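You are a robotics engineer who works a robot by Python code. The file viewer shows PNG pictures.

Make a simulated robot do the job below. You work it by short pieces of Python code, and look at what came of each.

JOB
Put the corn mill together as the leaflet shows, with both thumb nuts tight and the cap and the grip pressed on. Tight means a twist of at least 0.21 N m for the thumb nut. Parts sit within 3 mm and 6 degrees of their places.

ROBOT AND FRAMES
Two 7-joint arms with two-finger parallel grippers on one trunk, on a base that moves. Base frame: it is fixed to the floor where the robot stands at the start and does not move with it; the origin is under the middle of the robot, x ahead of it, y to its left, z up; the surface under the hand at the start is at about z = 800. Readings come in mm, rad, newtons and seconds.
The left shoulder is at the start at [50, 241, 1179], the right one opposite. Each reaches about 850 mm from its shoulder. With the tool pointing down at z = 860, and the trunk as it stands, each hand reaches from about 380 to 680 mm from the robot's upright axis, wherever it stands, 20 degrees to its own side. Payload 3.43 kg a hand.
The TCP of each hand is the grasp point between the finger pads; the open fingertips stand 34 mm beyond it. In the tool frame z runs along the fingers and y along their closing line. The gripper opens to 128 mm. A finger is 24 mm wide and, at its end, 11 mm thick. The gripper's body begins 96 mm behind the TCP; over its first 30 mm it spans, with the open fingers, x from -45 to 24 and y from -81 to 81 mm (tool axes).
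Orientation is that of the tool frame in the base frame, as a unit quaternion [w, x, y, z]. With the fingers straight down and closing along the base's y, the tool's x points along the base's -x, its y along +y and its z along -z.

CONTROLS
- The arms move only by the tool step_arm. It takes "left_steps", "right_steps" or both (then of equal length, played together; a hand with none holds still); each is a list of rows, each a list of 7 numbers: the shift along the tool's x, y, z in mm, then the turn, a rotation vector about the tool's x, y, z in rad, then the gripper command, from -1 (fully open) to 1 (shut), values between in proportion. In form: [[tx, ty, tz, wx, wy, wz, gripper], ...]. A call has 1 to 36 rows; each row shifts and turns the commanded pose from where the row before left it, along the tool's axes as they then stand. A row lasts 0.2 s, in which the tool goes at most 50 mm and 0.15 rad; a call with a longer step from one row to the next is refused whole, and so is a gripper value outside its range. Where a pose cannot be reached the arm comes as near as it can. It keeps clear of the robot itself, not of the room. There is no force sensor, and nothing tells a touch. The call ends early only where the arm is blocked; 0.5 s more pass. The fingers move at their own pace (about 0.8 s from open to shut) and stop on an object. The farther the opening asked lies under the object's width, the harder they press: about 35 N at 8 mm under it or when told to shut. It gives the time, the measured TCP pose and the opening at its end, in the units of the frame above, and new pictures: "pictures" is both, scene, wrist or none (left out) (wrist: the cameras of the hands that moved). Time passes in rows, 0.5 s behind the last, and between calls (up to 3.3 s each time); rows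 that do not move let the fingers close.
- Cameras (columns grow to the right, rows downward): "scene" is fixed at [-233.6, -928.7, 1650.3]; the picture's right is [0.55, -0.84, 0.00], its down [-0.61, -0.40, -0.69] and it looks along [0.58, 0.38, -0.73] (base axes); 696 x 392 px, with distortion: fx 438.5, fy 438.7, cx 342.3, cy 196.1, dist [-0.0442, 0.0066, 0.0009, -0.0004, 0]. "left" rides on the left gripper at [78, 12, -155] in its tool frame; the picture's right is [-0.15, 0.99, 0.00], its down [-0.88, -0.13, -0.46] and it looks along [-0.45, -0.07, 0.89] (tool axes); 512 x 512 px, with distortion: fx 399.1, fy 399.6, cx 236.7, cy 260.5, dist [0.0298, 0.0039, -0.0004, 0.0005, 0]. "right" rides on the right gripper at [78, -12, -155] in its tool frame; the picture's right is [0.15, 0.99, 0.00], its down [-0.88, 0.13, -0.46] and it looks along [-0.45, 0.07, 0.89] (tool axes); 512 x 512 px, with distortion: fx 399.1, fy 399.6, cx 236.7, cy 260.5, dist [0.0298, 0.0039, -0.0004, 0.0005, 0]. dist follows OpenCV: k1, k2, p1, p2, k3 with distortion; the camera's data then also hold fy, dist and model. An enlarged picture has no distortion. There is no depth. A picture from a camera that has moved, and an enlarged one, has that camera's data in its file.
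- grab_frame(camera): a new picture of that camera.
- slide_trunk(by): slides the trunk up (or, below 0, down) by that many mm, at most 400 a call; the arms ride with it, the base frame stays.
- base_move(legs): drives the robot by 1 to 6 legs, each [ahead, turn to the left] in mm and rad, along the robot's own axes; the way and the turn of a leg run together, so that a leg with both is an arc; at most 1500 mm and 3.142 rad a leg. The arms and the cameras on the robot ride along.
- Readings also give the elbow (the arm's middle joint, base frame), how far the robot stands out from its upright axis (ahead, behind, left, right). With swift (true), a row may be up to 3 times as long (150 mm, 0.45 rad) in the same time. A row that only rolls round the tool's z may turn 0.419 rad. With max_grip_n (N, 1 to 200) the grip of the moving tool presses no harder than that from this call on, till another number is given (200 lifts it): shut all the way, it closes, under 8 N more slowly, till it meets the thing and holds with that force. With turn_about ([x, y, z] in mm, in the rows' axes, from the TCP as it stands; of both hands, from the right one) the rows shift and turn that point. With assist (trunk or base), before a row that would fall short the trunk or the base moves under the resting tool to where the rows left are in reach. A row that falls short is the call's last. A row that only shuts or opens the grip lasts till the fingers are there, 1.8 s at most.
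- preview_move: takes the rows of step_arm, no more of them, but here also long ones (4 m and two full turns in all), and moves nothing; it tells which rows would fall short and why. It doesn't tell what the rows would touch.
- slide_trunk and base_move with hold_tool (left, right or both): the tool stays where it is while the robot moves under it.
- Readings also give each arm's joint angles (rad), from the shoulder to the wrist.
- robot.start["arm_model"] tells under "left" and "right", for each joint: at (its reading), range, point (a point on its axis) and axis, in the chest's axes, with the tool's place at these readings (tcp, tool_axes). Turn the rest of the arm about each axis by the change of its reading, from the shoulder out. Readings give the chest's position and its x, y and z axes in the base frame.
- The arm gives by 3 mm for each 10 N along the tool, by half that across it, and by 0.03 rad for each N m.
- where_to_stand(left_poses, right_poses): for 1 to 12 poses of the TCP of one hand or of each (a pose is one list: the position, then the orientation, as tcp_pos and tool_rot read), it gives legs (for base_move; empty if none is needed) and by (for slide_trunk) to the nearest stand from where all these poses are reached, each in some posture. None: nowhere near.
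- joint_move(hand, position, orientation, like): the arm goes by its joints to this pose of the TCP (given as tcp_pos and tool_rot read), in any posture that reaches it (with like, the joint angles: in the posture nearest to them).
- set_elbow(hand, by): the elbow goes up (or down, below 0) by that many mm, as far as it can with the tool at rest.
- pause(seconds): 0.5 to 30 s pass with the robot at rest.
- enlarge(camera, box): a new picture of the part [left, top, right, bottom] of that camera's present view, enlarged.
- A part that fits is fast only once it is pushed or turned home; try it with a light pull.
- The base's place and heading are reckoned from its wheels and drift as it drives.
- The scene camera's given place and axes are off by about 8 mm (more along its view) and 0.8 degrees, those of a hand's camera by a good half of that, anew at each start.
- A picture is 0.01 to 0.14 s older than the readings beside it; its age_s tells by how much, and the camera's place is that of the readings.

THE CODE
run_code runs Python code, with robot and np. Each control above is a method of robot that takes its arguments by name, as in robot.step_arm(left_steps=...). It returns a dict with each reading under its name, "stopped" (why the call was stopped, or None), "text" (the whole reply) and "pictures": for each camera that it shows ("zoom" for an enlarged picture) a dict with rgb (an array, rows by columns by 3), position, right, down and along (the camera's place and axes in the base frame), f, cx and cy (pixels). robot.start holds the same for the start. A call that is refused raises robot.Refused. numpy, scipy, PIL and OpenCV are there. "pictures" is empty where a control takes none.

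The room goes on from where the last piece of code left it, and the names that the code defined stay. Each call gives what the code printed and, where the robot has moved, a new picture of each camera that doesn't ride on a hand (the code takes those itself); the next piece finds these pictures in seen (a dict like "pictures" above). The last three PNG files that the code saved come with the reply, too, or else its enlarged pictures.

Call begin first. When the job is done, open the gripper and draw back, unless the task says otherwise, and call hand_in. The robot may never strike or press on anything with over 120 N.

Request:
begin()

```text
The code runs in /workdir/runs/start0.
time: 0.0
left_tcp_pos: [301.9, -44.6, 1112.8]
left_tool_rot: [0.0, 0.0, 1.0, 0.0]
left_width: 127.8
left_joint angles: [1.986, 0.099, -1.398, 1.772, -1.121, 1.682, -1.405]
left_elbow: [332.6, 252.4, 1306.4]
right_tcp_pos: [305.1, -406.1, 1151.2]
right_tool_rot: [-0.001, 0.0, 1.0, -0.001]
right_width: 128.0
right_joint angles: [-0.019, 1.801, 0.593, 1.981, -1.1, 1.976, -2.56]
right_elbow: [67.6, -539.1, 1262.3]
trunk travel left (down, up): [-350.0, 51.0]
robot x, y, heading: [1.3, 1.1, -0.006]
stands out: [397.0, 280.0, 307.0, 608.0]
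chest position: [-1.4, -1.0, 1178.0]
chest axes: [[1.0, 0.0, 0.0], [0.0, 1.0, 0.0], [0.0, 0.0, 1.0]]
at 0 s; pictures: scene
```

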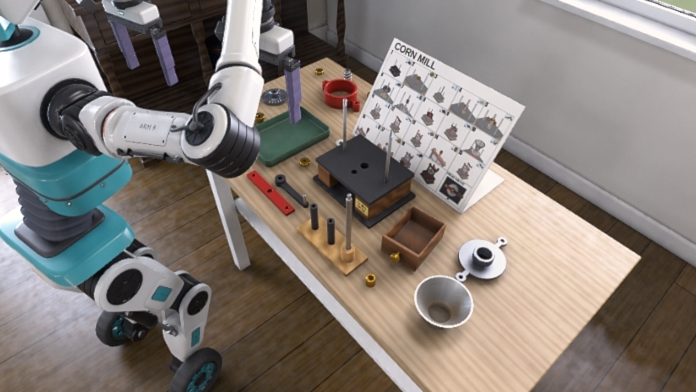

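```python
from PIL import Image
import json
def save(img,name):
    Image.fromarray(img).save(name)
print(robot.start.keys())
print({k:v for k,v in robot.start.items() if k not in('pictures',)})
r=robot.enlarge(camera='scene',box=[350,30,530,215])
print(r['text'])
save(r['pictures']['zoom']['rgb'],'a.png')
r=robot.grab_frame(camera='left'); save(r['pictures']['left']['rgb'],'l.png')
r=robot.grab_frame(camera='right'); save(r['pictures']['right']['rgb'],'r.png')
print({k:v for k,v in r['pictures']['right'].items() if k!='rgb'})
```

```text
dict_keys(['stopped', 'text', 'time', 'left_tcp_pos', 'left_tool_rot', 'left_width', 'left_joint angles', 'left_elbow', 'right_tcp_pos', 'right_tool_rot', 'right_width', 'right_joint angles', 'right_elbow', 'trunk travel left (down, up)', 'robot x, y, heading', 'stands out', 'chest position', 'chest axes', 'pictures', 'arm_model'])
{'stopped': None, 'text': 'time: 0.0\nleft_tcp_pos: [301.9, -44.6, 1112.8]\nleft_tool_rot: [0.0, 0.0, 1.0, 0.0]\nleft_width: 127.8\nleft_joint angles: [1.986, 0.099, -1.398, 1.772, -1.121, 1.682, -1.405]\nleft_elbow: [332.6, 252.4, 1306.4]\nright_tcp_pos: [305.1, -406.1, 1151.2]\nright_tool_rot: [-0.001, 0.0, 1.0, -0.001]\nright_width: 128.0\nright_joint angles: [-0.019, 1.801, 0.593, 1.981, -1.1, 1.976, -2.56]\nright_elbow: [67.6, -539.1, 1262.3]\ntrunk travel left (down, up): [-350.0, 51.0]\nrobot x, y, heading: [1.3, 1.1, -0.006]\nstands out: [397.0, 280.0, 307.0, 608.0]\nchest position: [-1.4, -1.0, 1178.0]\nchest axes: [[1.0, 0.0, 0.0], [0.0, 1.0, 0.0], [0.0, 0.0, 1.0]]', 'time': 0.0, 'left_tcp_pos': [301.9, -44.6, 1112.8], 'left_tool_rot': [0.0, 0.0, 1.0, 0.0], 'left_width': 127.8, 'left_joint angles': [1.986, 0.099, -1.398, 1.772, -1.121, 1.682, -1.405], 'left_elbow': [332.6, 252.4, 1306.4], 'right_tcp_pos':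 [305.1, -406.1, 1151.2], 'right_tool_rot': [-0.001, 0.0, 1.0, -0.001], 'right_width': 128.0, 'right_joint angles': [-0.019, 1.801, 0.593, 1.981, -1.1, 1.976, -2.56], 'right_elbow': [67.6, -539.1, 1262.3], 'trunk travel left (down, up)': [-350.0, 51.0], 'robot x, y, heading': [1.3, 1.1, -0.006], 'stands out': [397.0, 280.0, 307.0, 608.0], 'chest position': [-1.4, -1.0, 1178.0], 'chest axes': [[1.0, 0.0, 0.0], [0.0, 1.0, 0.0], [0.0, 0.0, 1.0]], 'arm_model': {'left': {'at': [1.98549, 0.09896, -1.39766, 1.77221, -1.12085, 1.6832, -1.40551], 'range': [[-1.15192, 2.96706], [-0.40143, 2.56563], [-2.56563, 2.56563], [0.03491, 2.51327], [-2.86234, 2.86234], [-2.00713, 2.00713], [-3.00197, 3.00197]], 'point': [[50.0, 176.8, 0.0], [50.0, 241.2, 0.0], [134.7, 250.3, 37.3], [332.7, 252.2, 128.2], [335.0, 156.1, 147.7], [301.8, -43.9, 170.7], [301.8, -43.9, 115.7]], 'axis': [[0.0, -1.0, 0.0], [-0.4029, 0.0, 0.9152], [-0.9108, -0.0988, -0.4009], [0.4124, -0.1715, -0.8947], [0.1629, 0.9802, -0.1128], [0.9865, -0.164, 0.0], [0.0001, 0.0006, 1.0]], 'slides': [False, False, False, False, False, False, False], 'tcp': [301.8, -44.0, -65.3], 'tool_axes': [[-1.0, -0.0007, 0.0001], [-0.0007, 1.0, -0.0006], [-0.0001, -0.0006, -1.0]]}, 'right': {'at': [-0.01955, 1.80118, 0.59254, 1.9813, -1.09868, 1.97641, -2.55953], 'range': [[-1.15192, 2.96706], [-0.40143, 2.56563], [-2.56563, 2.56563], [0.03491, 2.51327], [-2.86234, 2.86234], [-2.00713, 2.00713], [-3.00197, 3.00197]], 'point': [[50.0, -176.7, 0.0], [50.0, -241.1, 0.0], [50.4, -331.7, 21.2], [68.2, -540.4, 81.3], [148.7, -508.7, 127.4], [305.5, -405.6, 207.4], [305.4, -405.8, 152.4]], 'axis': [[0.0, -1.0, 0.0], [-0.9998, 0.0, 0.0196], [0.0045, -0.9736, 0.2282], [-0.5426, 0.1894, 0.8184], [0.7684, 0.5055, 0.3925], [-0.5489, 0.8359, -0.0017], [-0.001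, -0.0027, -1.0]], 'slides': [False, False, False, False, False, False, False], 'tcp': [305.3, -406.3, -28.5], 'tool_axes': [[-1.0, 0.0009, 0.001], [0.0009, 1.0, -0.0027], [-0.001, -0.0027, -1.0]]}}}
2.08 times; it has an f, cx and cy of its own
{'position': array([ 227.6, -416.7, 1306.5]), 'right': array([-0.1469,  0.9892, -0.0036]), 'down': array([0.8807, 0.1324, 0.4548]), 'along': array([ 0.4503,  0.0636, -0.8906]), 'f': 399.1, 'cx': 236.7, 'cy': 260.5, 'fy': 399.6, 'dist': array([ 0.0298,  0.0039, -0.0004,  0.0005,  0.    ]), 'model': 'radial', 'age_s': 0.038}
at 0 s; pictures: a.png, l.png, r.png
```

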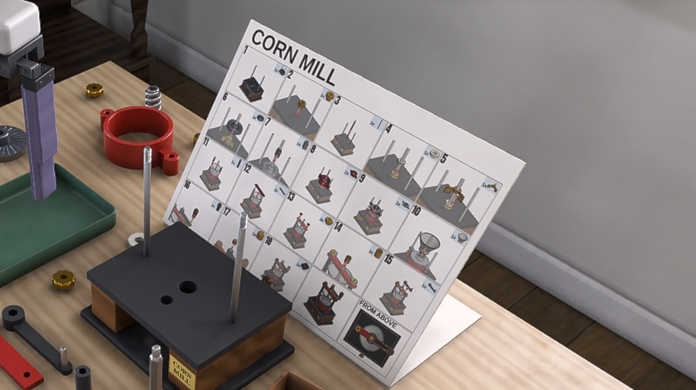

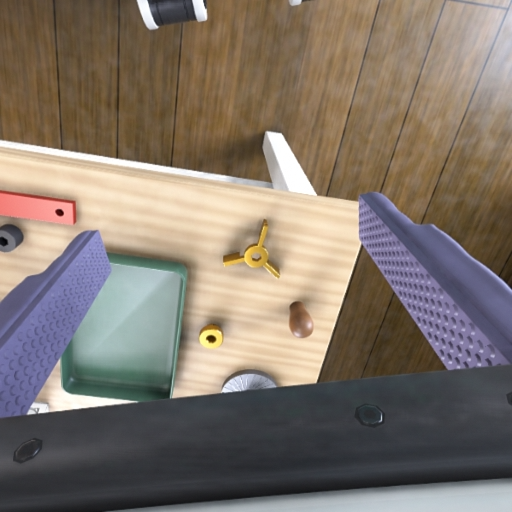

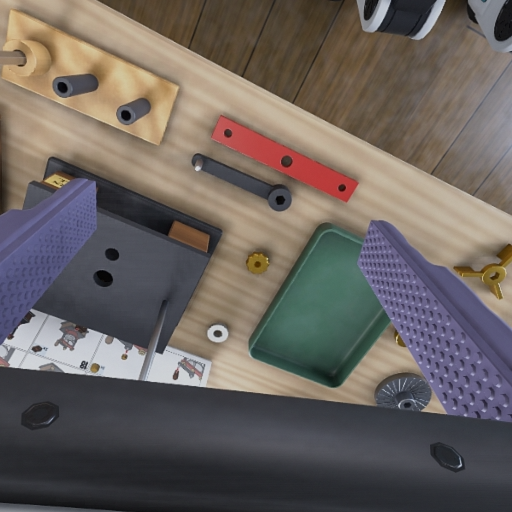

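```python
def zoom(cam,box,name=None):
    r=robot.enlarge(camera=cam,box=[int(b) for b in box])
    p=r['pictures']['zoom']
    if name: save(p['rgb'],name)
    return p
ims=[]
for b in [[380,45,460,90],[440,70,520,115],[365,85,445,130],[425,110,505,155],[350,120,430,165],[410,150,490,195]]:
    p=zoom('scene',b); ims.append(p['rgb']); print(p['rgb'].shape)
save(np.vstack([np.hstack(ims[0:2])]),'a.png')
save(np.vstack([np.hstack(ims[2:4])]),'b.png')
save(np.vstack([np.hstack(ims[4:6])]),'c.png')
```

```text
(390, 696, 3)
(390, 696, 3)
(390, 696, 3)
(390, 696, 3)
(390, 696, 3)
(390, 696, 3)
at 0 s; pictures: a.png, b.png, c.png
```

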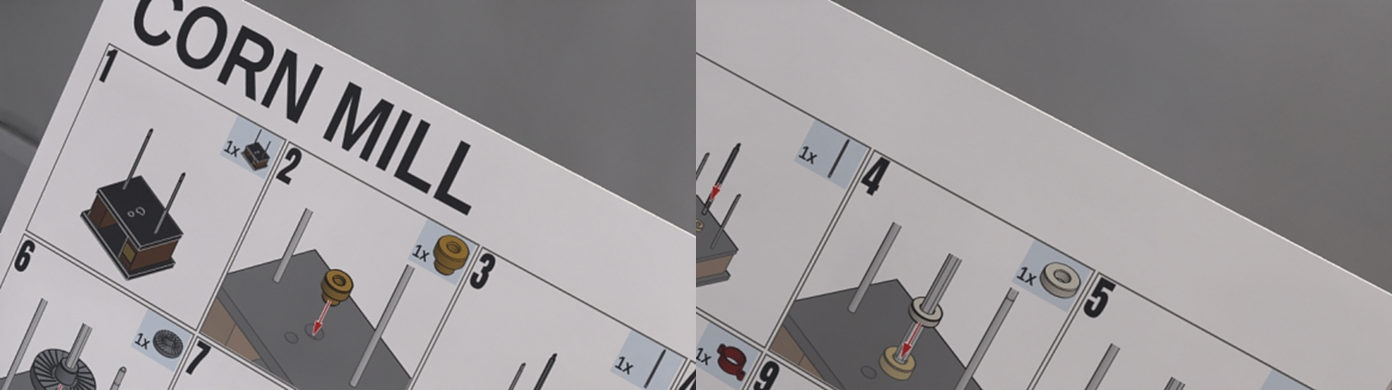

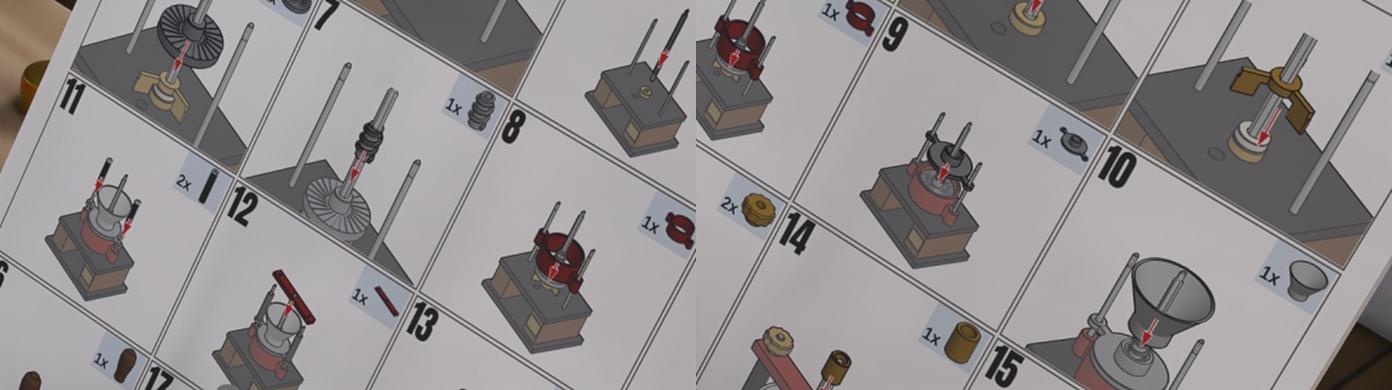

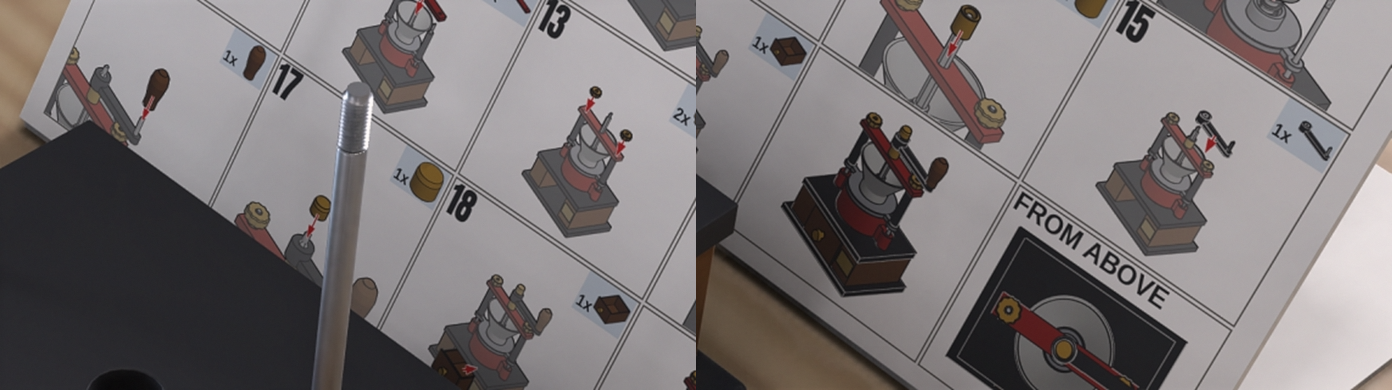

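```python
ims=[]
for b in [[245,55,385,134],[235,120,375,199],[240,165,380,244],[290,205,430,284],[370,200,510,279],[390,255,530,334]]:
    p=zoom('scene',b); ims.append(p['rgb'][:390]); print(p['rgb'].shape)
save(np.vstack([np.hstack(ims[0:2])]),'a.png')
save(np.vstack([np.hstack(ims[2:4])]),'b.png')
save(np.vstack([np.hstack(ims[4:6])]),'c.png')
```

```text
(390, 696, 3)
(390, 696, 3)
(390, 696, 3)
(390, 696, 3)
(390, 696, 3)
(390, 696, 3)
at 0 s; pictures: a.png, b.png, c.png
```

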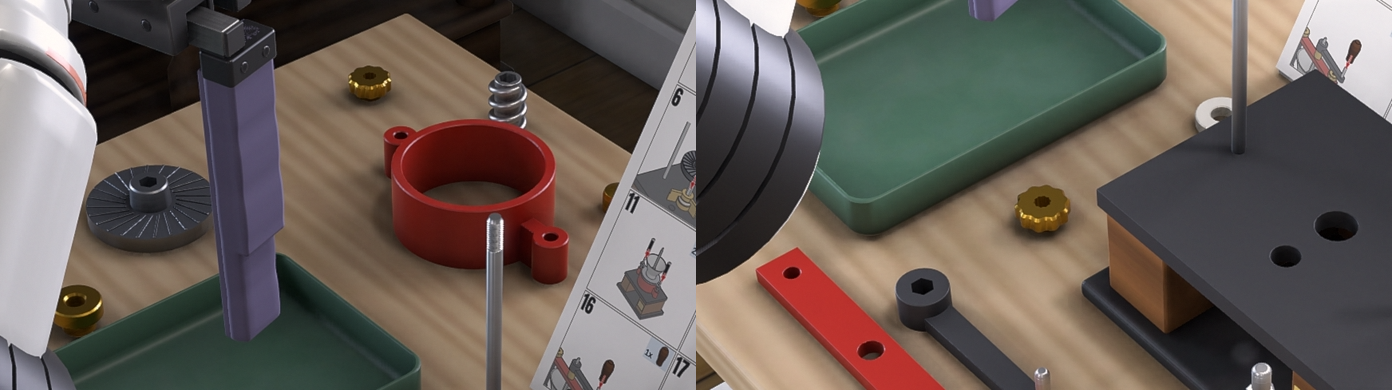

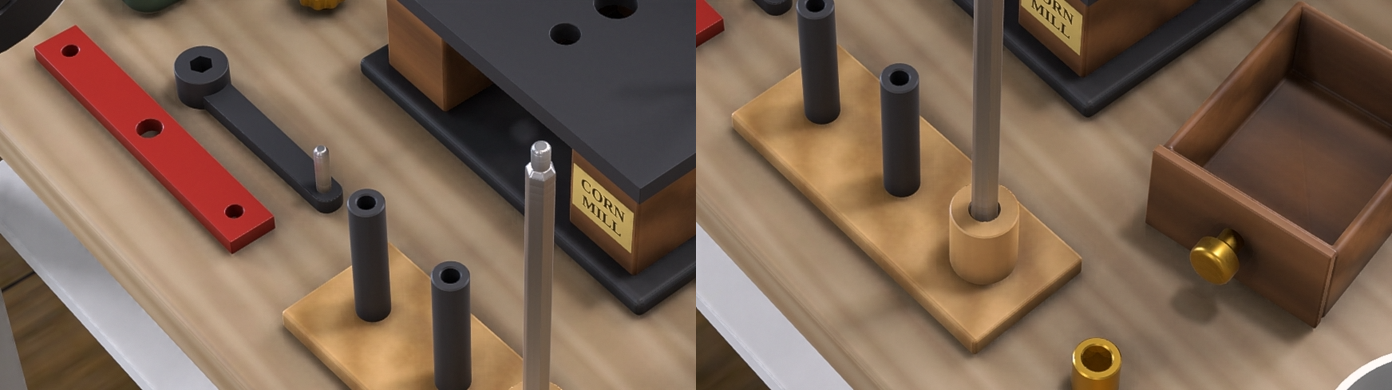

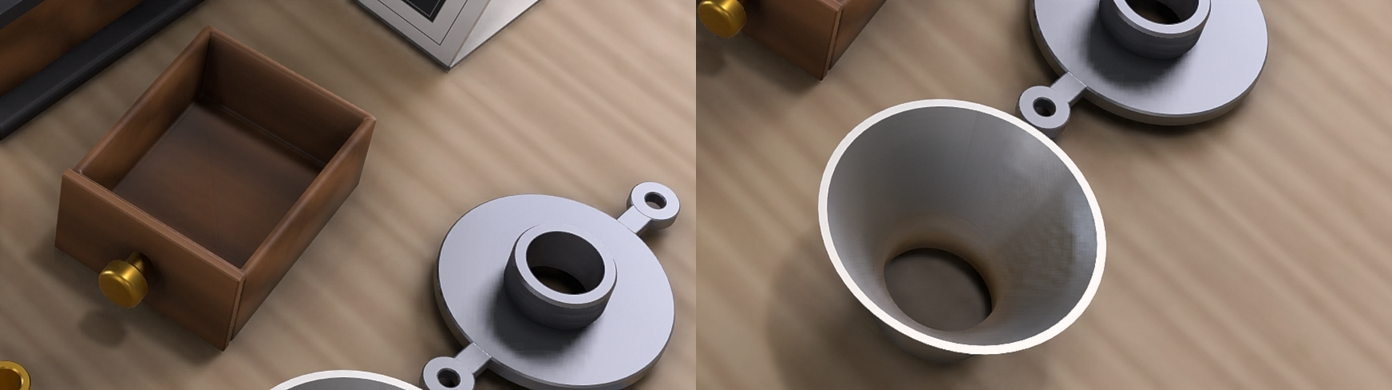

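```python
import cv2
from scipy.spatial.transform import Rotation as Rot
np.set_printoptions(precision=2,suppress=True,linewidth=150)
def q2R(q): return Rot.from_quat([q[1],q[2],q[3],q[0]]).as_matrix()
def R2q(R):
    q=Rot.from_matrix(R).as_quat(); return [float(q[3]),float(q[0]),float(q[1]),float(q[2])]
def camK(p): return np.array([[p['f'],0,p['cx']],[0,p.get('fy',p['f']),p['cy']],[0,0,1.]])
def camD(p): return np.array(p['dist'],float) if p.get('dist') is not None else np.zeros(5)
def camR(p):
    M=np.array([p['right'],p['down'],p['along']],float).T
    U,_,Vt=np.linalg.svd(M); return U@Vt
def ray(p,uv):
    n=cv2.undistortPoints(np.array(uv,float).reshape(-1,1,2),camK(p),camD(p)).reshape(-1,2)
    d=np.c_[n,np.ones(len(n))]@camR(p).T
    d/=np.linalg.norm(d,axis=1)[:,None]
    return d[0] if np.ndim(uv)==1 else d
def bp(p,uv,z):
    d=ray(p,uv); o=np.array(p['position'],float)
    t=(z-o[2])/d[...,2]
    return o+d*(t[...,None] if np.ndim(t) else t)
def proj(p,X):
    X=np.array(X,float); Xc=(X.reshape(-1,3)-p['position'])@camR(p)
    uv,_=cv2.projectPoints(Xc.reshape(-1,1,3),np.zeros(3),np.zeros(3),camK(p),camD(p))
    uv=uv.reshape(-1,2)
    return uv[0] if X.ndim==1 else uv
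def tri(obs):
    A=np.zeros((3,3));b=np.zeros(3);L=[]
    for p,uv in obs:
        d=ray(p,uv);M=np.eye(3)-np.outer(d,d);A+=M;b+=M@p['position'];L.append((M,p['position']))
    X=np.linalg.solve(A,b)
    return X,[float(np.linalg.norm(M@(X-o))) for M,o in L]
S0=robot.grab_frame(camera='scene')['pictures']['scene']
print({k:v for k,v in S0.items() if k!='rgb'})
for n,uv,z in [('nut1',(305,161),810),('nut2',(319,71),810),('worm',(347,72),840),('ring',(340,89),840),('burr',(275,94),820),('bush',(261,116),820),('drawer',(414,231),845),('hopper',(444,301),870),('upper',(484,254),825),('spacer',(370,277),820),('shaftbase',(348,247),840),('bar',(270,192),808),('hole',(364,166),880),('tablecorner',(640,257),800),('tc2',(327,57),800),('leafL',(352,136),800),('leafR',(461,214),800),('edge',(420,391),800),('edge',(207,170),800)]:
    print(n,bp(S0,uv,z))
```

```text
{'position': array([-233.6, -928.7, 1650.3]), 'right': array([ 0.55, -0.84,  0.  ]), 'down': array([-0.61, -0.4 , -0.69]), 'along': array([ 0.58,  0.38, -0.73]), 'f': 438.5, 'cx': 342.3, 'cy': 196.1, 'fy': 438.7, 'dist': array([-0.04,  0.01,  0.  , -0.  ,  0.  ]), 'model': 'radial', 'age_s': 0.063}
nut1 [ 491.05 -326.09  810.  ]
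nut2 [913.04 -75.65 810.  ]
worm [ 920.38 -192.07  840.  ]
ring [ 817.06 -230.92  840.  ]
burr [698.14 -47.01 820.  ]
bush [577.42 -88.9  820.  ]
drawer [ 403.79 -713.07  845.  ]
hopper [ 255.35 -852.37  870.  ]
upper [ 447.31 -875.12  825.  ]
spacer [ 252.14 -684.02  820.  ]
shaftbase [ 282.36 -606.16  840.  ]
bar [ 341.97 -320.15  808.  ]
hole [ 498.96 -515.81  880.  ]
tablecorner [  666.22 -1196.18   800.  ]
tc2 [1027.61  -31.61  800.  ]
leafL [ 671.33 -371.27  800.  ]
leafR [ 556.55 -777.42  800.  ]
edge [  97.17 -887.87  800.  ]
edge [ 316.34 -107.71  800.  ]
at 0 s; pictures: none, as the robot has not moved
```

```python
ST={'r':robot.start}
CMD={}   # commanded poses
GR={'left':-1.0,'right':-1.0}
def upd(r):
    if 'left_tcp_pos' in r or 'right_tcp_pos' in r:
        d=dict(ST['r']); d.update(r); ST['r']=d
    return r
def pose(h):
    r=ST['r']; return np.array(r[h+'_tcp_pos'],float), q2R(r[h+'_tool_rot'])
def sync(h=None):
    for k in ([h] if h else ['left','right']): CMD[k]=pose(k)
sync()
def Rz(a): return Rot.from_euler('z',a,degrees=True).as_matrix()
def Ry(a): return Rot.from_euler('y',a,degrees=True).as_matrix()
def Rx(a): return Rot.from_euler('x',a,degrees=True).as_matrix()
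DOWN=np.diag([-1.,1,-1])
def ori(yaw=0,tilt=0,roll=0):
    # yaw about world z; tilt>0 swings the finger tips forward (away from the camera side)
    return Rz(yaw)@Ry(-tilt)@Rx(roll)@DOWN
def rows_to(p0,R0,p1,R1,g,v=40,w=0.13):
    rv=Rot.from_matrix(R0.T@R1).as_rotvec(); d=np.array(p1,float)-p0
    n=max(1,int(np.ceil(max(np.linalg.norm(d)/v,np.linalg.norm(rv)/w)-1e-9)))
    rows=[];R=R0.copy()
    for i in range(n):
        rows.append([float(x) for x in list(R.T@d/n)+list(rv/n)+[g]]); R=R@Rot.from_rotvec(rv/n).as_matrix()
    return rows
def w2g(w): return float(np.clip(1-2*w/128.,-1,1))
def show(h):
    p,R=pose(h);pc,Rc=CMD[h]
    print(h,'tcp',p,'err',p-pc,'roterr(deg)',np.degrees(Rot.from_matrix(R@Rc.T).as_rotvec()),'w',ST['r'][h+'_width'],'q',ST['r'][h+'_joint angles'])
def prev(h,p,R):
    p0,R0=CMD[h]
    rv=Rot.from_matrix(R0.T@R).as_rotvec()
    rows=rows_to(p0,R0,p,R,GR[h],v=50,w=.15)
    return robot.preview_move(**{h+'_steps':rows[:36]})
r=prev('right',[400,-450,1200],ori(-16,0)); print(r)
r=prev('right',[500,-516,1130],ori(-16,0)); print(r['text'])
r=prev('right',[500,-516,880],ori(-16,0)); print(r['text'])
p=zoom('scene',[0,150,300,392],'a.png')
```

```text
{'stopped': None, 'text': 'every row is in reach', 'every row is in reach': '', 'pictures': {}}
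every row is in reach
every row is in reach
at 0 s; pictures: scene, a.png
```

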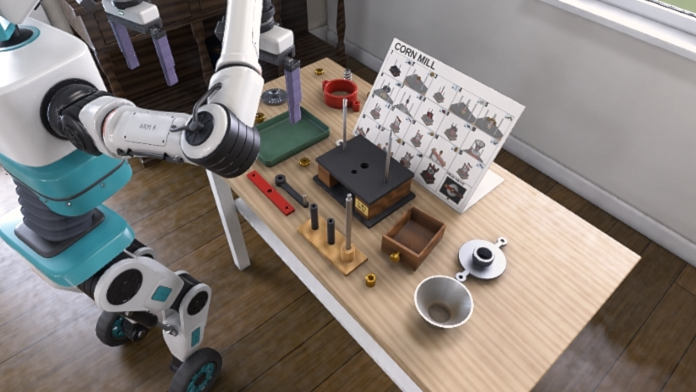

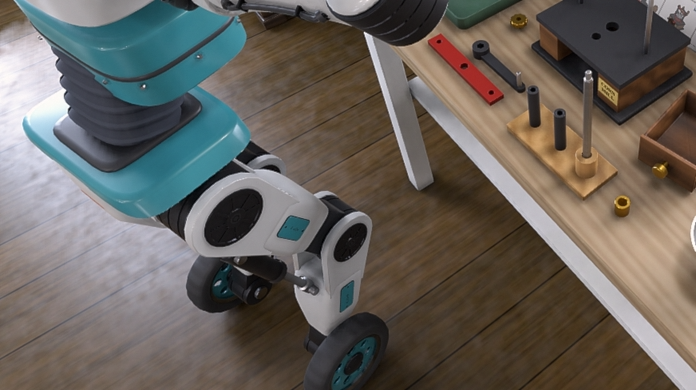

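```python
def height(p,uvtop,xy):
    d=ray(p,uvtop);o=p['position'];t=((np.array(xy)-o[:2])@d[:2])/(d[:2]@d[:2]); return o+t*d
print('shaft',height(S0,(349,195),(282,-606)))
a=bp(S0,(344.5,151),880);print('rodL',a,height(S0,(345,99),a[:2]))
a=bp(S0,(387.5,183),880);print('rodR',a,height(S0,(390,133),a[:2]))
print('leaf top',height(S0,(394,38),(720,-385)),height(S0,(526,107),(610,-790)))
def go(h,p=None,R=None,g=None,v=40,w=0.13,pic=False,quiet=False,extra=0,**kw):
    p0,R0=CMD[h]
    p=p0 if p is None else np.array(p,float); R=R0 if R is None else R
    if g is not None: GR[h]=g
    rows=rows_to(p0,R0,p,R,GR[h],v,w)+[[0,0,0,0,0,0,GR[h]]]*extra
    r=None
    while rows:
        ch,rows=rows[:36],rows[36:]
        a={h+'_steps':ch}; a.update(kw)
        if pic and not rows: a['pictures']='wrist'
        r=upd(robot.step_arm(**a))
        if r['stopped'] or 'short' in r['text']:
            print('STOP',r['text']); sync(h); return r
    CMD[h]=(p.copy(),R.copy())
    if not quiet: show(h)
    return r
def snap(h,name=None):
    p=robot.grab_frame(camera=h)['pictures'][h]
    p['tool']=pose(h); p['q']=ST['r'][h+'_joint angles']; p['h']=h
    if name: save(p['rgb'],name)
    return p
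r=go('right',[400,-480,1170],ori(-16,0))
print(r['text'])
A1=snap('right','a.png')
```

```text
shaft [ 282.37 -606.59 1013.1 ]
rodL [ 521.08 -441.11  880.  ] [ 521.42 -441.65 1045.01]
rodR [ 477.65 -597.34  880.  ] [ 475.08 -591.92 1036.82]
leaf top [ 750.03 -446.21 1107.62] [ 614.86 -833.1  1119.18]
right tcp [ 401.2 -479.4 1167.2] err [ 1.2  0.6 -2.8] roterr(deg) [-0.08  0.24  0.02] w 128.0 q [-0.305, 2.068, 0.56, 1.461, -1.112, 1.817, -2.702]
time: 1.3
left_tcp_pos: [301.9, -44.5, 1112.9]
left_tool_rot: [0.0, 0.0, 1.0, 0.0]
left_width: 127.8
left_joint angles: [1.986, 0.099, -1.398, 1.773, -1.121, 1.682, -1.405]
left_elbow: [332.6, 252.4, 1306.4]
right_tcp_pos: [401.2, -479.4, 1167.2]
right_tool_rot: [-0.002, 0.139, 0.99, -0.001]
right_width: 128.0
right_joint angles: [-0.305, 2.068, 0.56, 1.461, -1.112, 1.817, -2.702]
right_elbow: [111.6, -511.1, 1324.8]
right joints allow a turn about the tool's z of: [5.934, -0.349]
trunk travel left (down, up): [-350.0, 51.0]
robot x, y, heading: [1.3, 1.1, -0.006]
stands out: [449.0, 280.0, 307.0, 574.0]
chest position: [-1.3, -0.9, 1178.0]
chest axes: [[1.0, 0.0, 0.0], [0.0, 1.0, -0.0001], [0.0, 0.0001, 1.0]]
at 1 s; pictures: scene, a.png
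```

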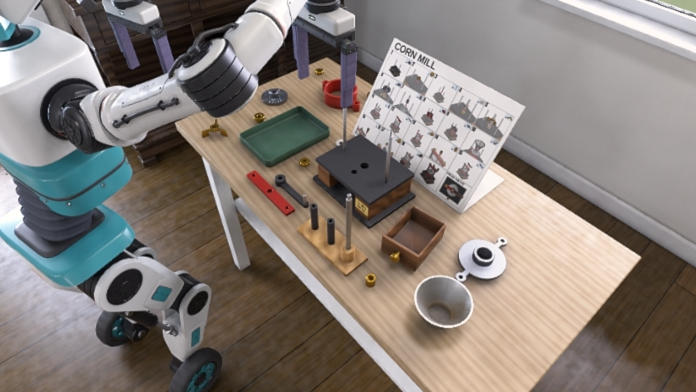

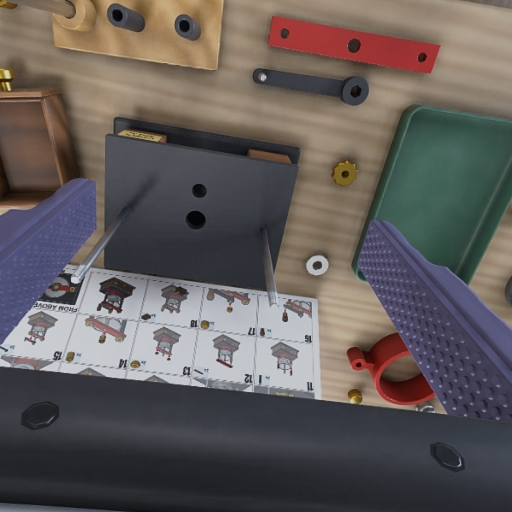

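```python
def wait(s=0.5):
    return upd(robot.pause(seconds=s))
wait(1); show('right')
r=go('right',[450,-500,1150],ori(-16,30)); wait(.5); show('right')
A2=snap('right','a.png')
print([l for l in ST['r']['text'].split('\n') if 'allow' in l])
```

```text
right tcp [ 401.2 -479.5 1167.3] err [ 1.2  0.5 -2.7] roterr(deg) [-0.23  0.03  0.02] w 128.0 q [-0.304, 2.066, 0.56, 1.464, -1.114, 1.815, -2.7]
right tcp [ 450.1 -500.1 1148.2] err [ 0.1 -0.1 -1.8] roterr(deg) [-0.21 -0.06 -0.13] w 128.0 q [-0.054, 1.728, 0.503, 1.831, -1.595, 1.522, -2.555]
right tcp [ 450.6 -499.6 1148.5] err [ 0.6  0.4 -1.5] roterr(deg) [-0.28  0.06 -0.27] w 128.0 q [-0.059, 1.733, 0.501, 1.827, -1.59, 1.517, -2.553]
[]
at 4 s; pictures: scene, a.png
```

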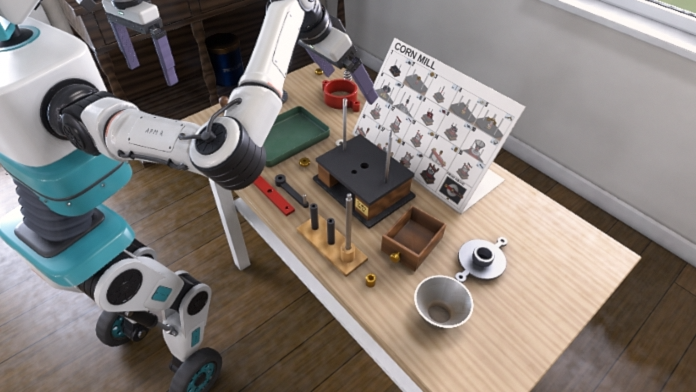

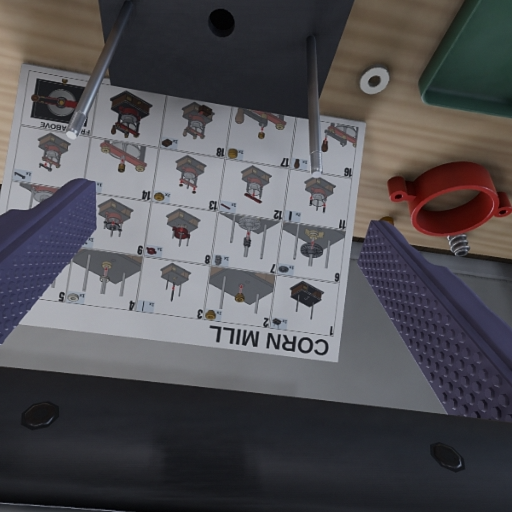

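```python
def zc(cam,c,s,name=None):
    x0=int(round(c[0]-s/2));y0=int(round(c[1]-s/2))
    W,H=(696,392) if cam=='scene' else (512,512)
    x0=min(max(x0,0),W-int(s)); y0=min(max(y0,0),H-int(s))
    p=zoom(cam,[x0,y0,x0+int(s),y0+int(s)],name)
    if cam!='scene': p['tool']=pose(cam); p['h']=cam
    return p
cs=[(305,300),(240,293),(172,283),(103,275),(312,245),(247,238),(180,230),(112,220),(320,193),(253,186),(187,176),(120,160)]
ims=[zc('right',c,80)['rgb'][::-1,::-1] for c in cs]
print(ims[0].shape)
save(np.vstack([np.hstack(ims[0:2]),np.hstack(ims[2:4])]),'a.png')
save(np.vstack([np.hstack(ims[4:6]),np.hstack(ims[6:8])]),'b.png')
save(np.vstack([np.hstack(ims[8:10]),np.hstack(ims[10:12])]),'c.png')
```

```text
(512, 512, 3)
at 4 s; pictures: a.png, b.png, c.png
```

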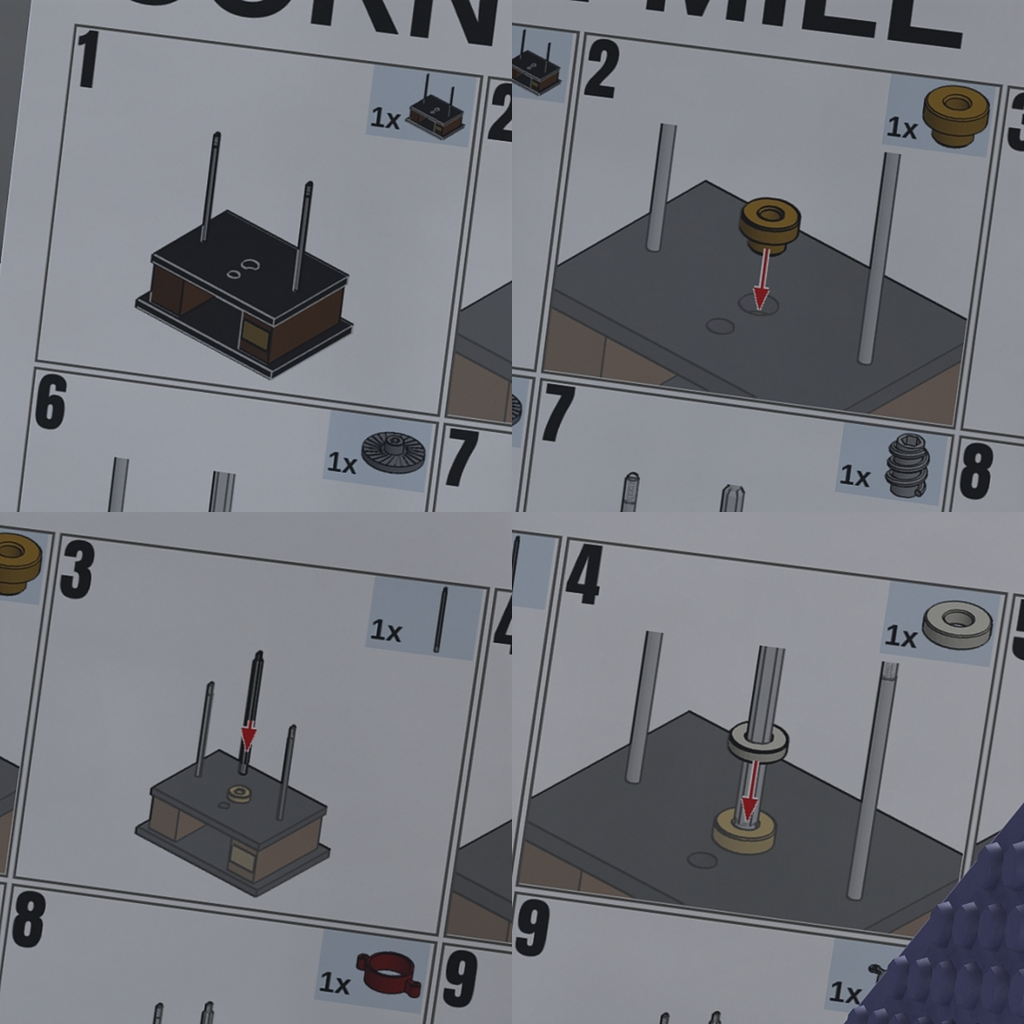

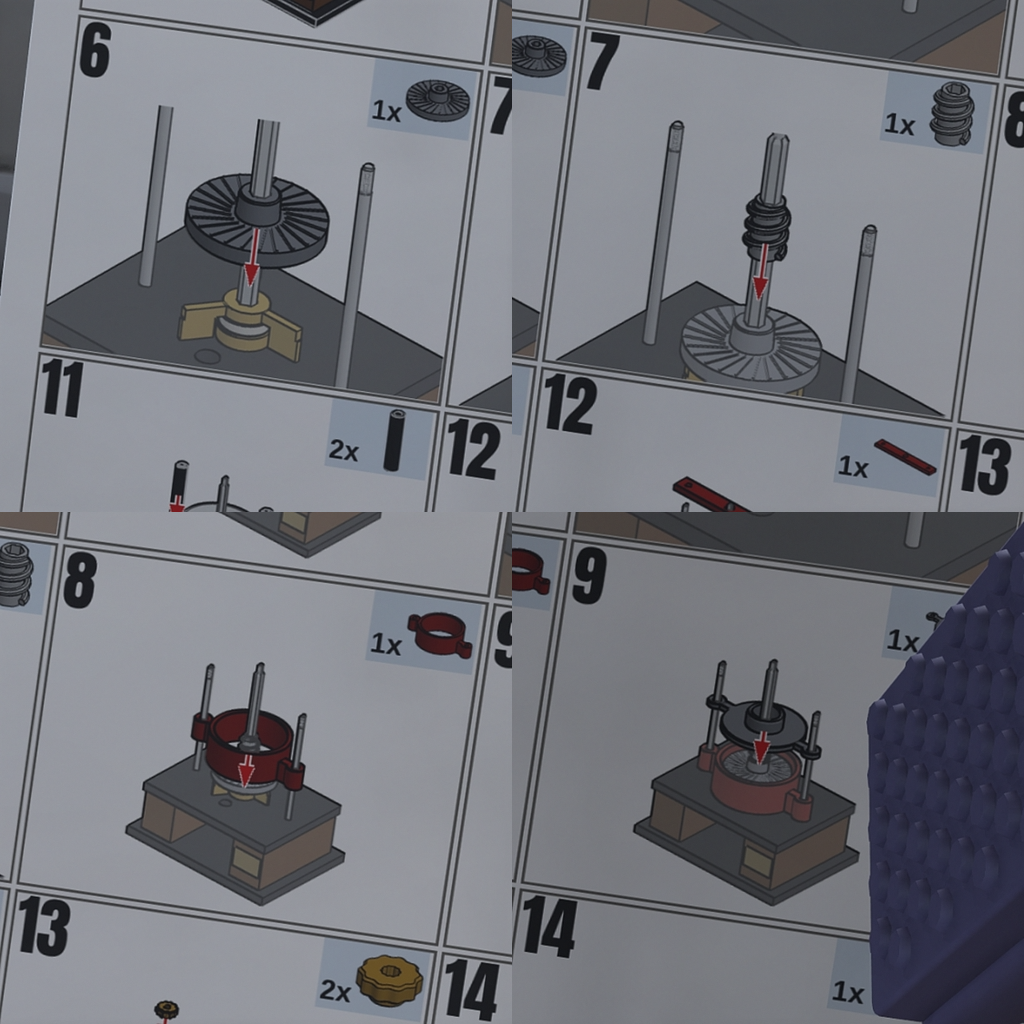

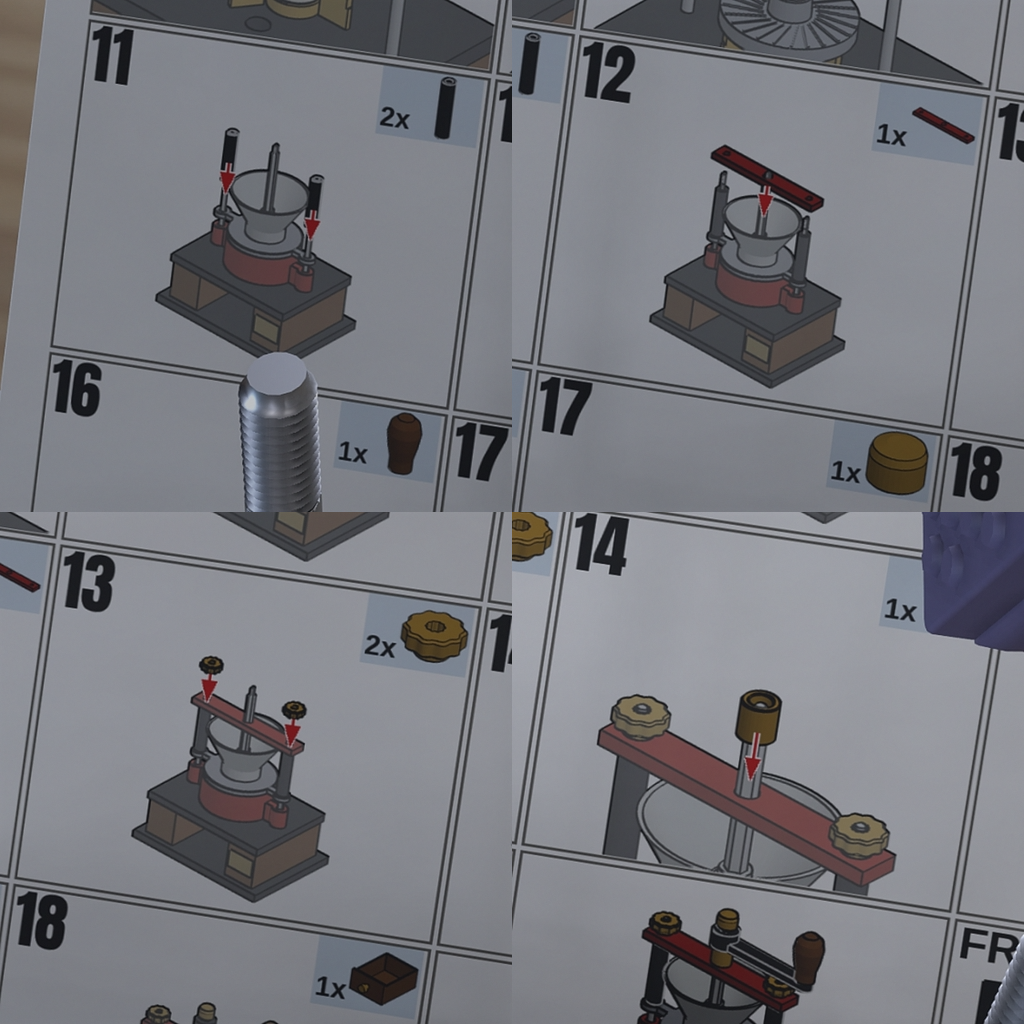

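```python
cs=[(335,140),(265,125),(197,125),(128,115)]
ims=[zc('right',c,80)['rgb'][::-1,::-1] for c in cs]
save(np.vstack([np.hstack(ims[0:2]),np.hstack(ims[2:4])]),'a.png')
r=go('right',[440,-600,1150],ori(-16,30)); wait(.5); show('right')
A3=snap('right','b.png')
```

```text
right tcp [ 439.  -600.4 1149.1] err [-1.  -0.4 -0.9] roterr(deg) [ 0.14  0.03 -0.03] w 128.0 q [0.038, 1.609, 0.489, 1.557, -1.672, 1.592, -2.897]
right tcp [ 439.1 -599.9 1149.1] err [-0.9  0.1 -0.9] roterr(deg) [-0.    0.05  0.05] w 128.0 q [0.038, 1.611, 0.489, 1.56, -1.676, 1.592, -2.892]
at 6 s; pictures: scene, a.png, b.png
```

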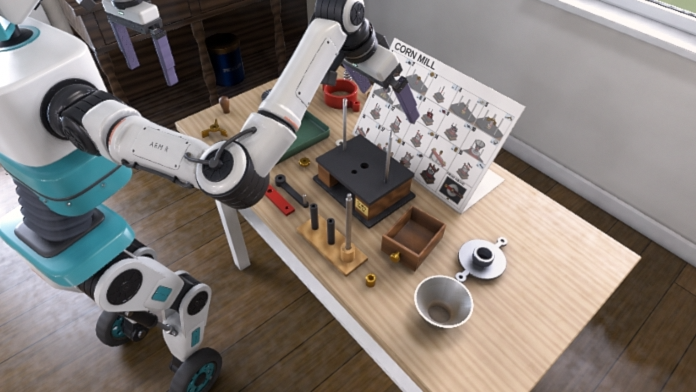

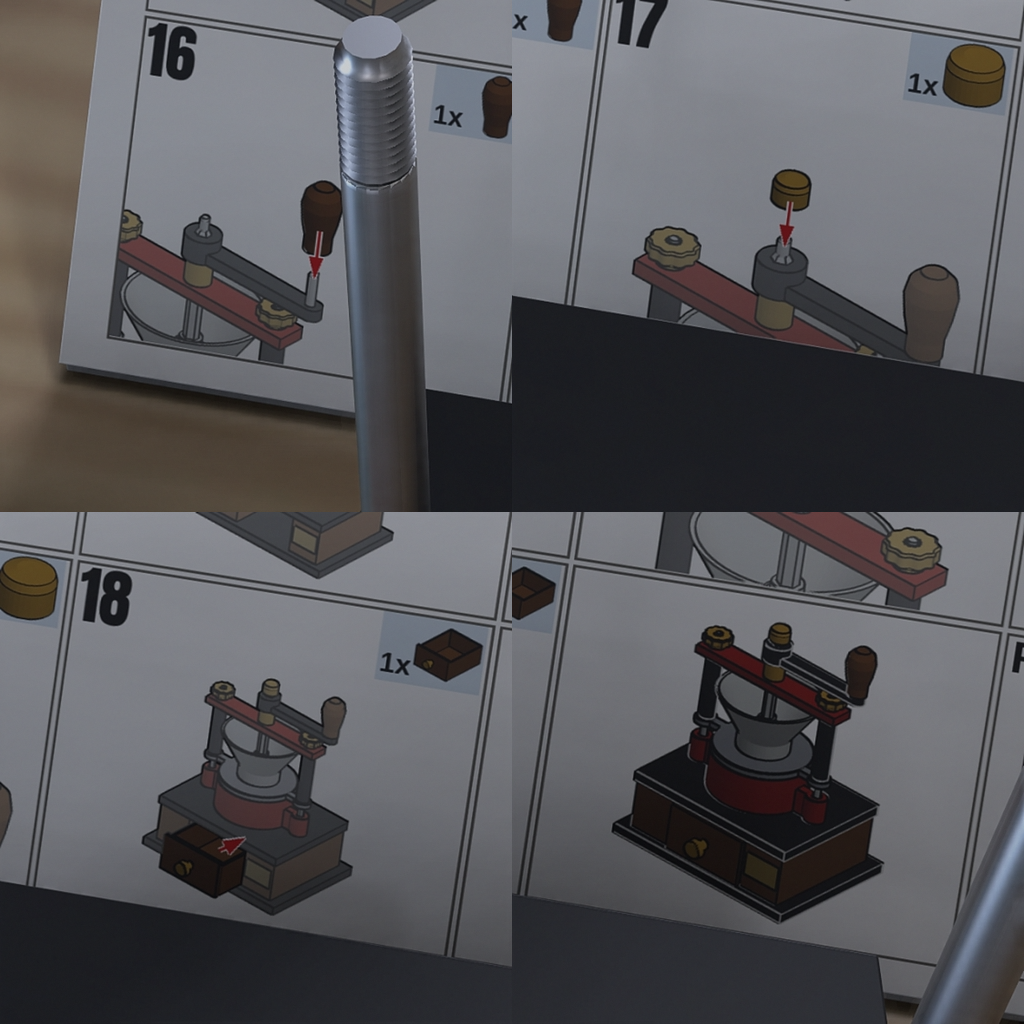

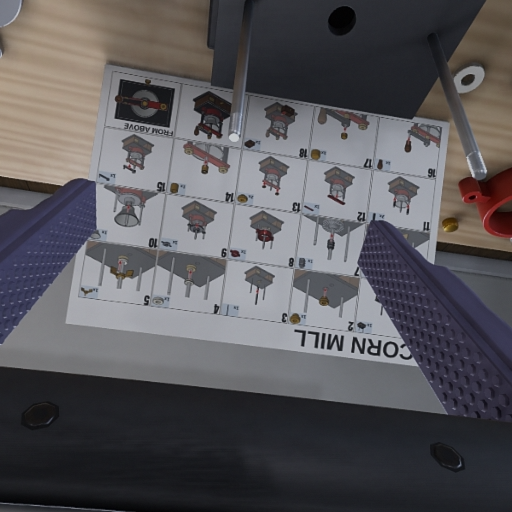

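```python
cs=[(118,275),(128,215),(135,160),(143,103)]
ims=[zc('right',c,80)['rgb'][::-1,::-1] for c in cs]
save(np.vstack([np.hstack(ims[0:2]),np.hstack(ims[2:4])]),'a.png')
cs=[(450,224),(468,80)]
ims=[zc('right',c,60)['rgb'][::-1,::-1] for c in cs]
save(np.hstack(ims),'b.png')
```

```text
at 6 s; pictures: a.png, b.png
```

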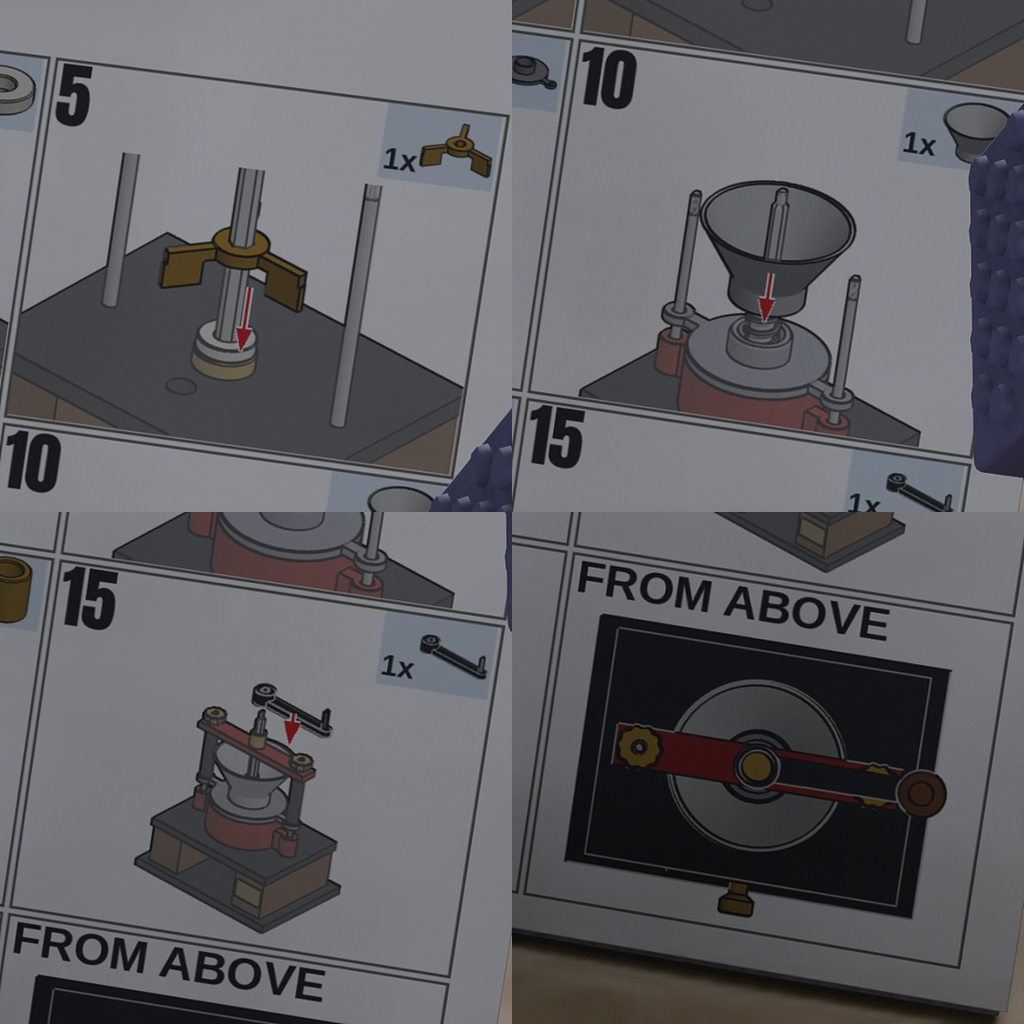

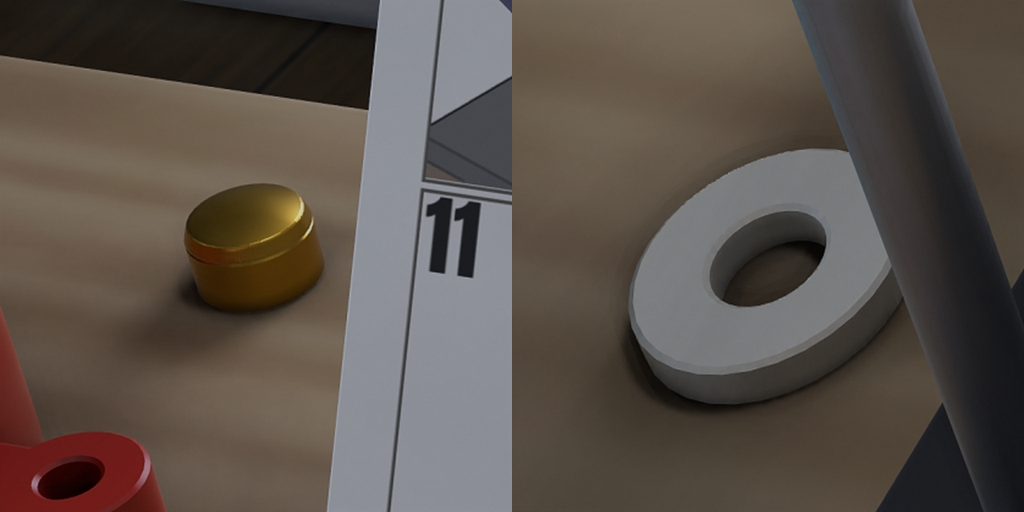

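```python
r=go('right',[330,-380,1150],ori(-16,0))
r=go('left',[330,60,1130],ori(0,-45)); wait(.5)
B1=snap('left','a.png')
SZ=zoom('scene',[0,130,300,392],'b.png')
print(ST['r']['stands out'])
```

```text
right tcp [ 329.3 -380.8 1149.5] err [-0.7 -0.8 -0.5] roterr(deg) [-0.44  0.18 -0.33] w 128.0 q [-0.112, 1.958, 0.592, 1.95, -1.028, 1.831, -2.269]
left tcp [ 330.    60.6 1129.8] err [ 0.   0.6 -0.2] roterr(deg) [-0.02  0.28  0.26] w 127.8 q [1.834, 0.304, -1.576, 1.375, -0.578, 1.995, -1.84]
[551.0, 280.0, 375.0, 596.0]
at 10 s; pictures: scene, a.png, b.png
```

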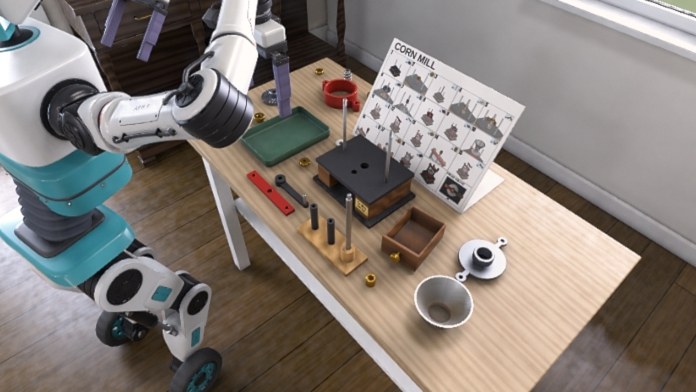

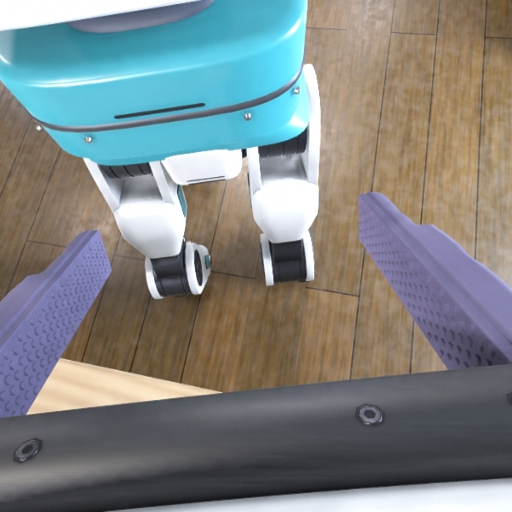

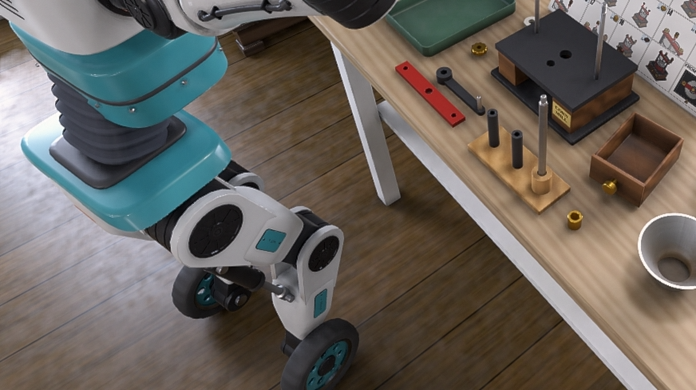

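```python
print('knee',tri([(B1,(207,264)),(SZ,(303,218))]))
print('knee2',tri([(B1,(150,275)),(SZ,(323,250))]))
print('chest screw',tri([(B1,(88,139)),(SZ,(184,83))]))
for z in (700,750,800,850,900):
    print(z,'hip corner',bp(SZ,(231,155),z),bp(SZ,(125,228),z),bp(SZ,(20,145),z))
print('legfoot',bp(SZ,(390,205),0),bp(SZ,(400,197),0))
for z in (0,200,300,400,500,600,700):
    print(z,bp(SZ,(385,108),z),bp(SZ,(640,385),z))
print('edge',bp(SZ,(318,30),800),bp(SZ,(690,388),800),bp(B1,(62,359),800),bp(B1,(220,391),800))
zoom('scene',[170,110,430,392],'a.png');
```

```text
knee (array([121.64, -64.44, 448.09]), [15.835488077067303, 15.835488077067328])
knee2 (array([ 108.59, -180.6 ,  451.82]), [10.672838774589602, 10.67283877458962])
chest screw (array([ 75.98, -92.94, 931.02]), [27.964952971222722, 27.96495297122267])
700 hip corner [ 79.35 -32.83 700.  ] [-126.88  -11.59  700.  ] [-128.43  329.07  700.  ]
750 hip corner [ 62.89 -79.97 750.  ] [-132.5   -59.84  750.  ] [-133.97  262.89  750.  ]
800 hip corner [  46.42 -127.1   800.  ] [-138.11 -108.1   800.  ] [-139.5   196.72  800.  ]
850 hip corner [  29.95 -174.24  850.  ] [-143.73 -156.35  850.  ] [-145.03  130.54  850.  ]
900 hip corner [  13.49 -221.38  900.  ] [-149.34 -204.6   900.  ] [-150.57   64.36  900.  ]
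legfoot [450.96  52.43   0.  ] [490.5   46.45   0.  ]
0 [748.09 344.79   0.  ] [ 391.75 -838.76    0.  ]
200 [629.12 190.45 200.  ] [ 315.96 -849.66  200.  ]
300 [569.63 113.29 300.  ] [ 278.07 -855.11  300.  ]
400 [510.15  36.12 400.  ] [ 240.18 -860.56  400.  ]
500 [450.66 -41.05 500.  ] [ 202.29 -866.01  500.  ]
600 [ 391.18 -118.21  600.  ] [ 164.39 -871.46  600.  ]
700 [ 331.69 -195.38  700.  ] [ 126.5  -876.91  700.  ]
edge [360.04  -7.18 800.  ] [ 120.65 -938.07  800.  ] [ 323.46 -196.12  800.  ] [382.49   0.22 800.  ]
at 10 s; pictures: a.png
```

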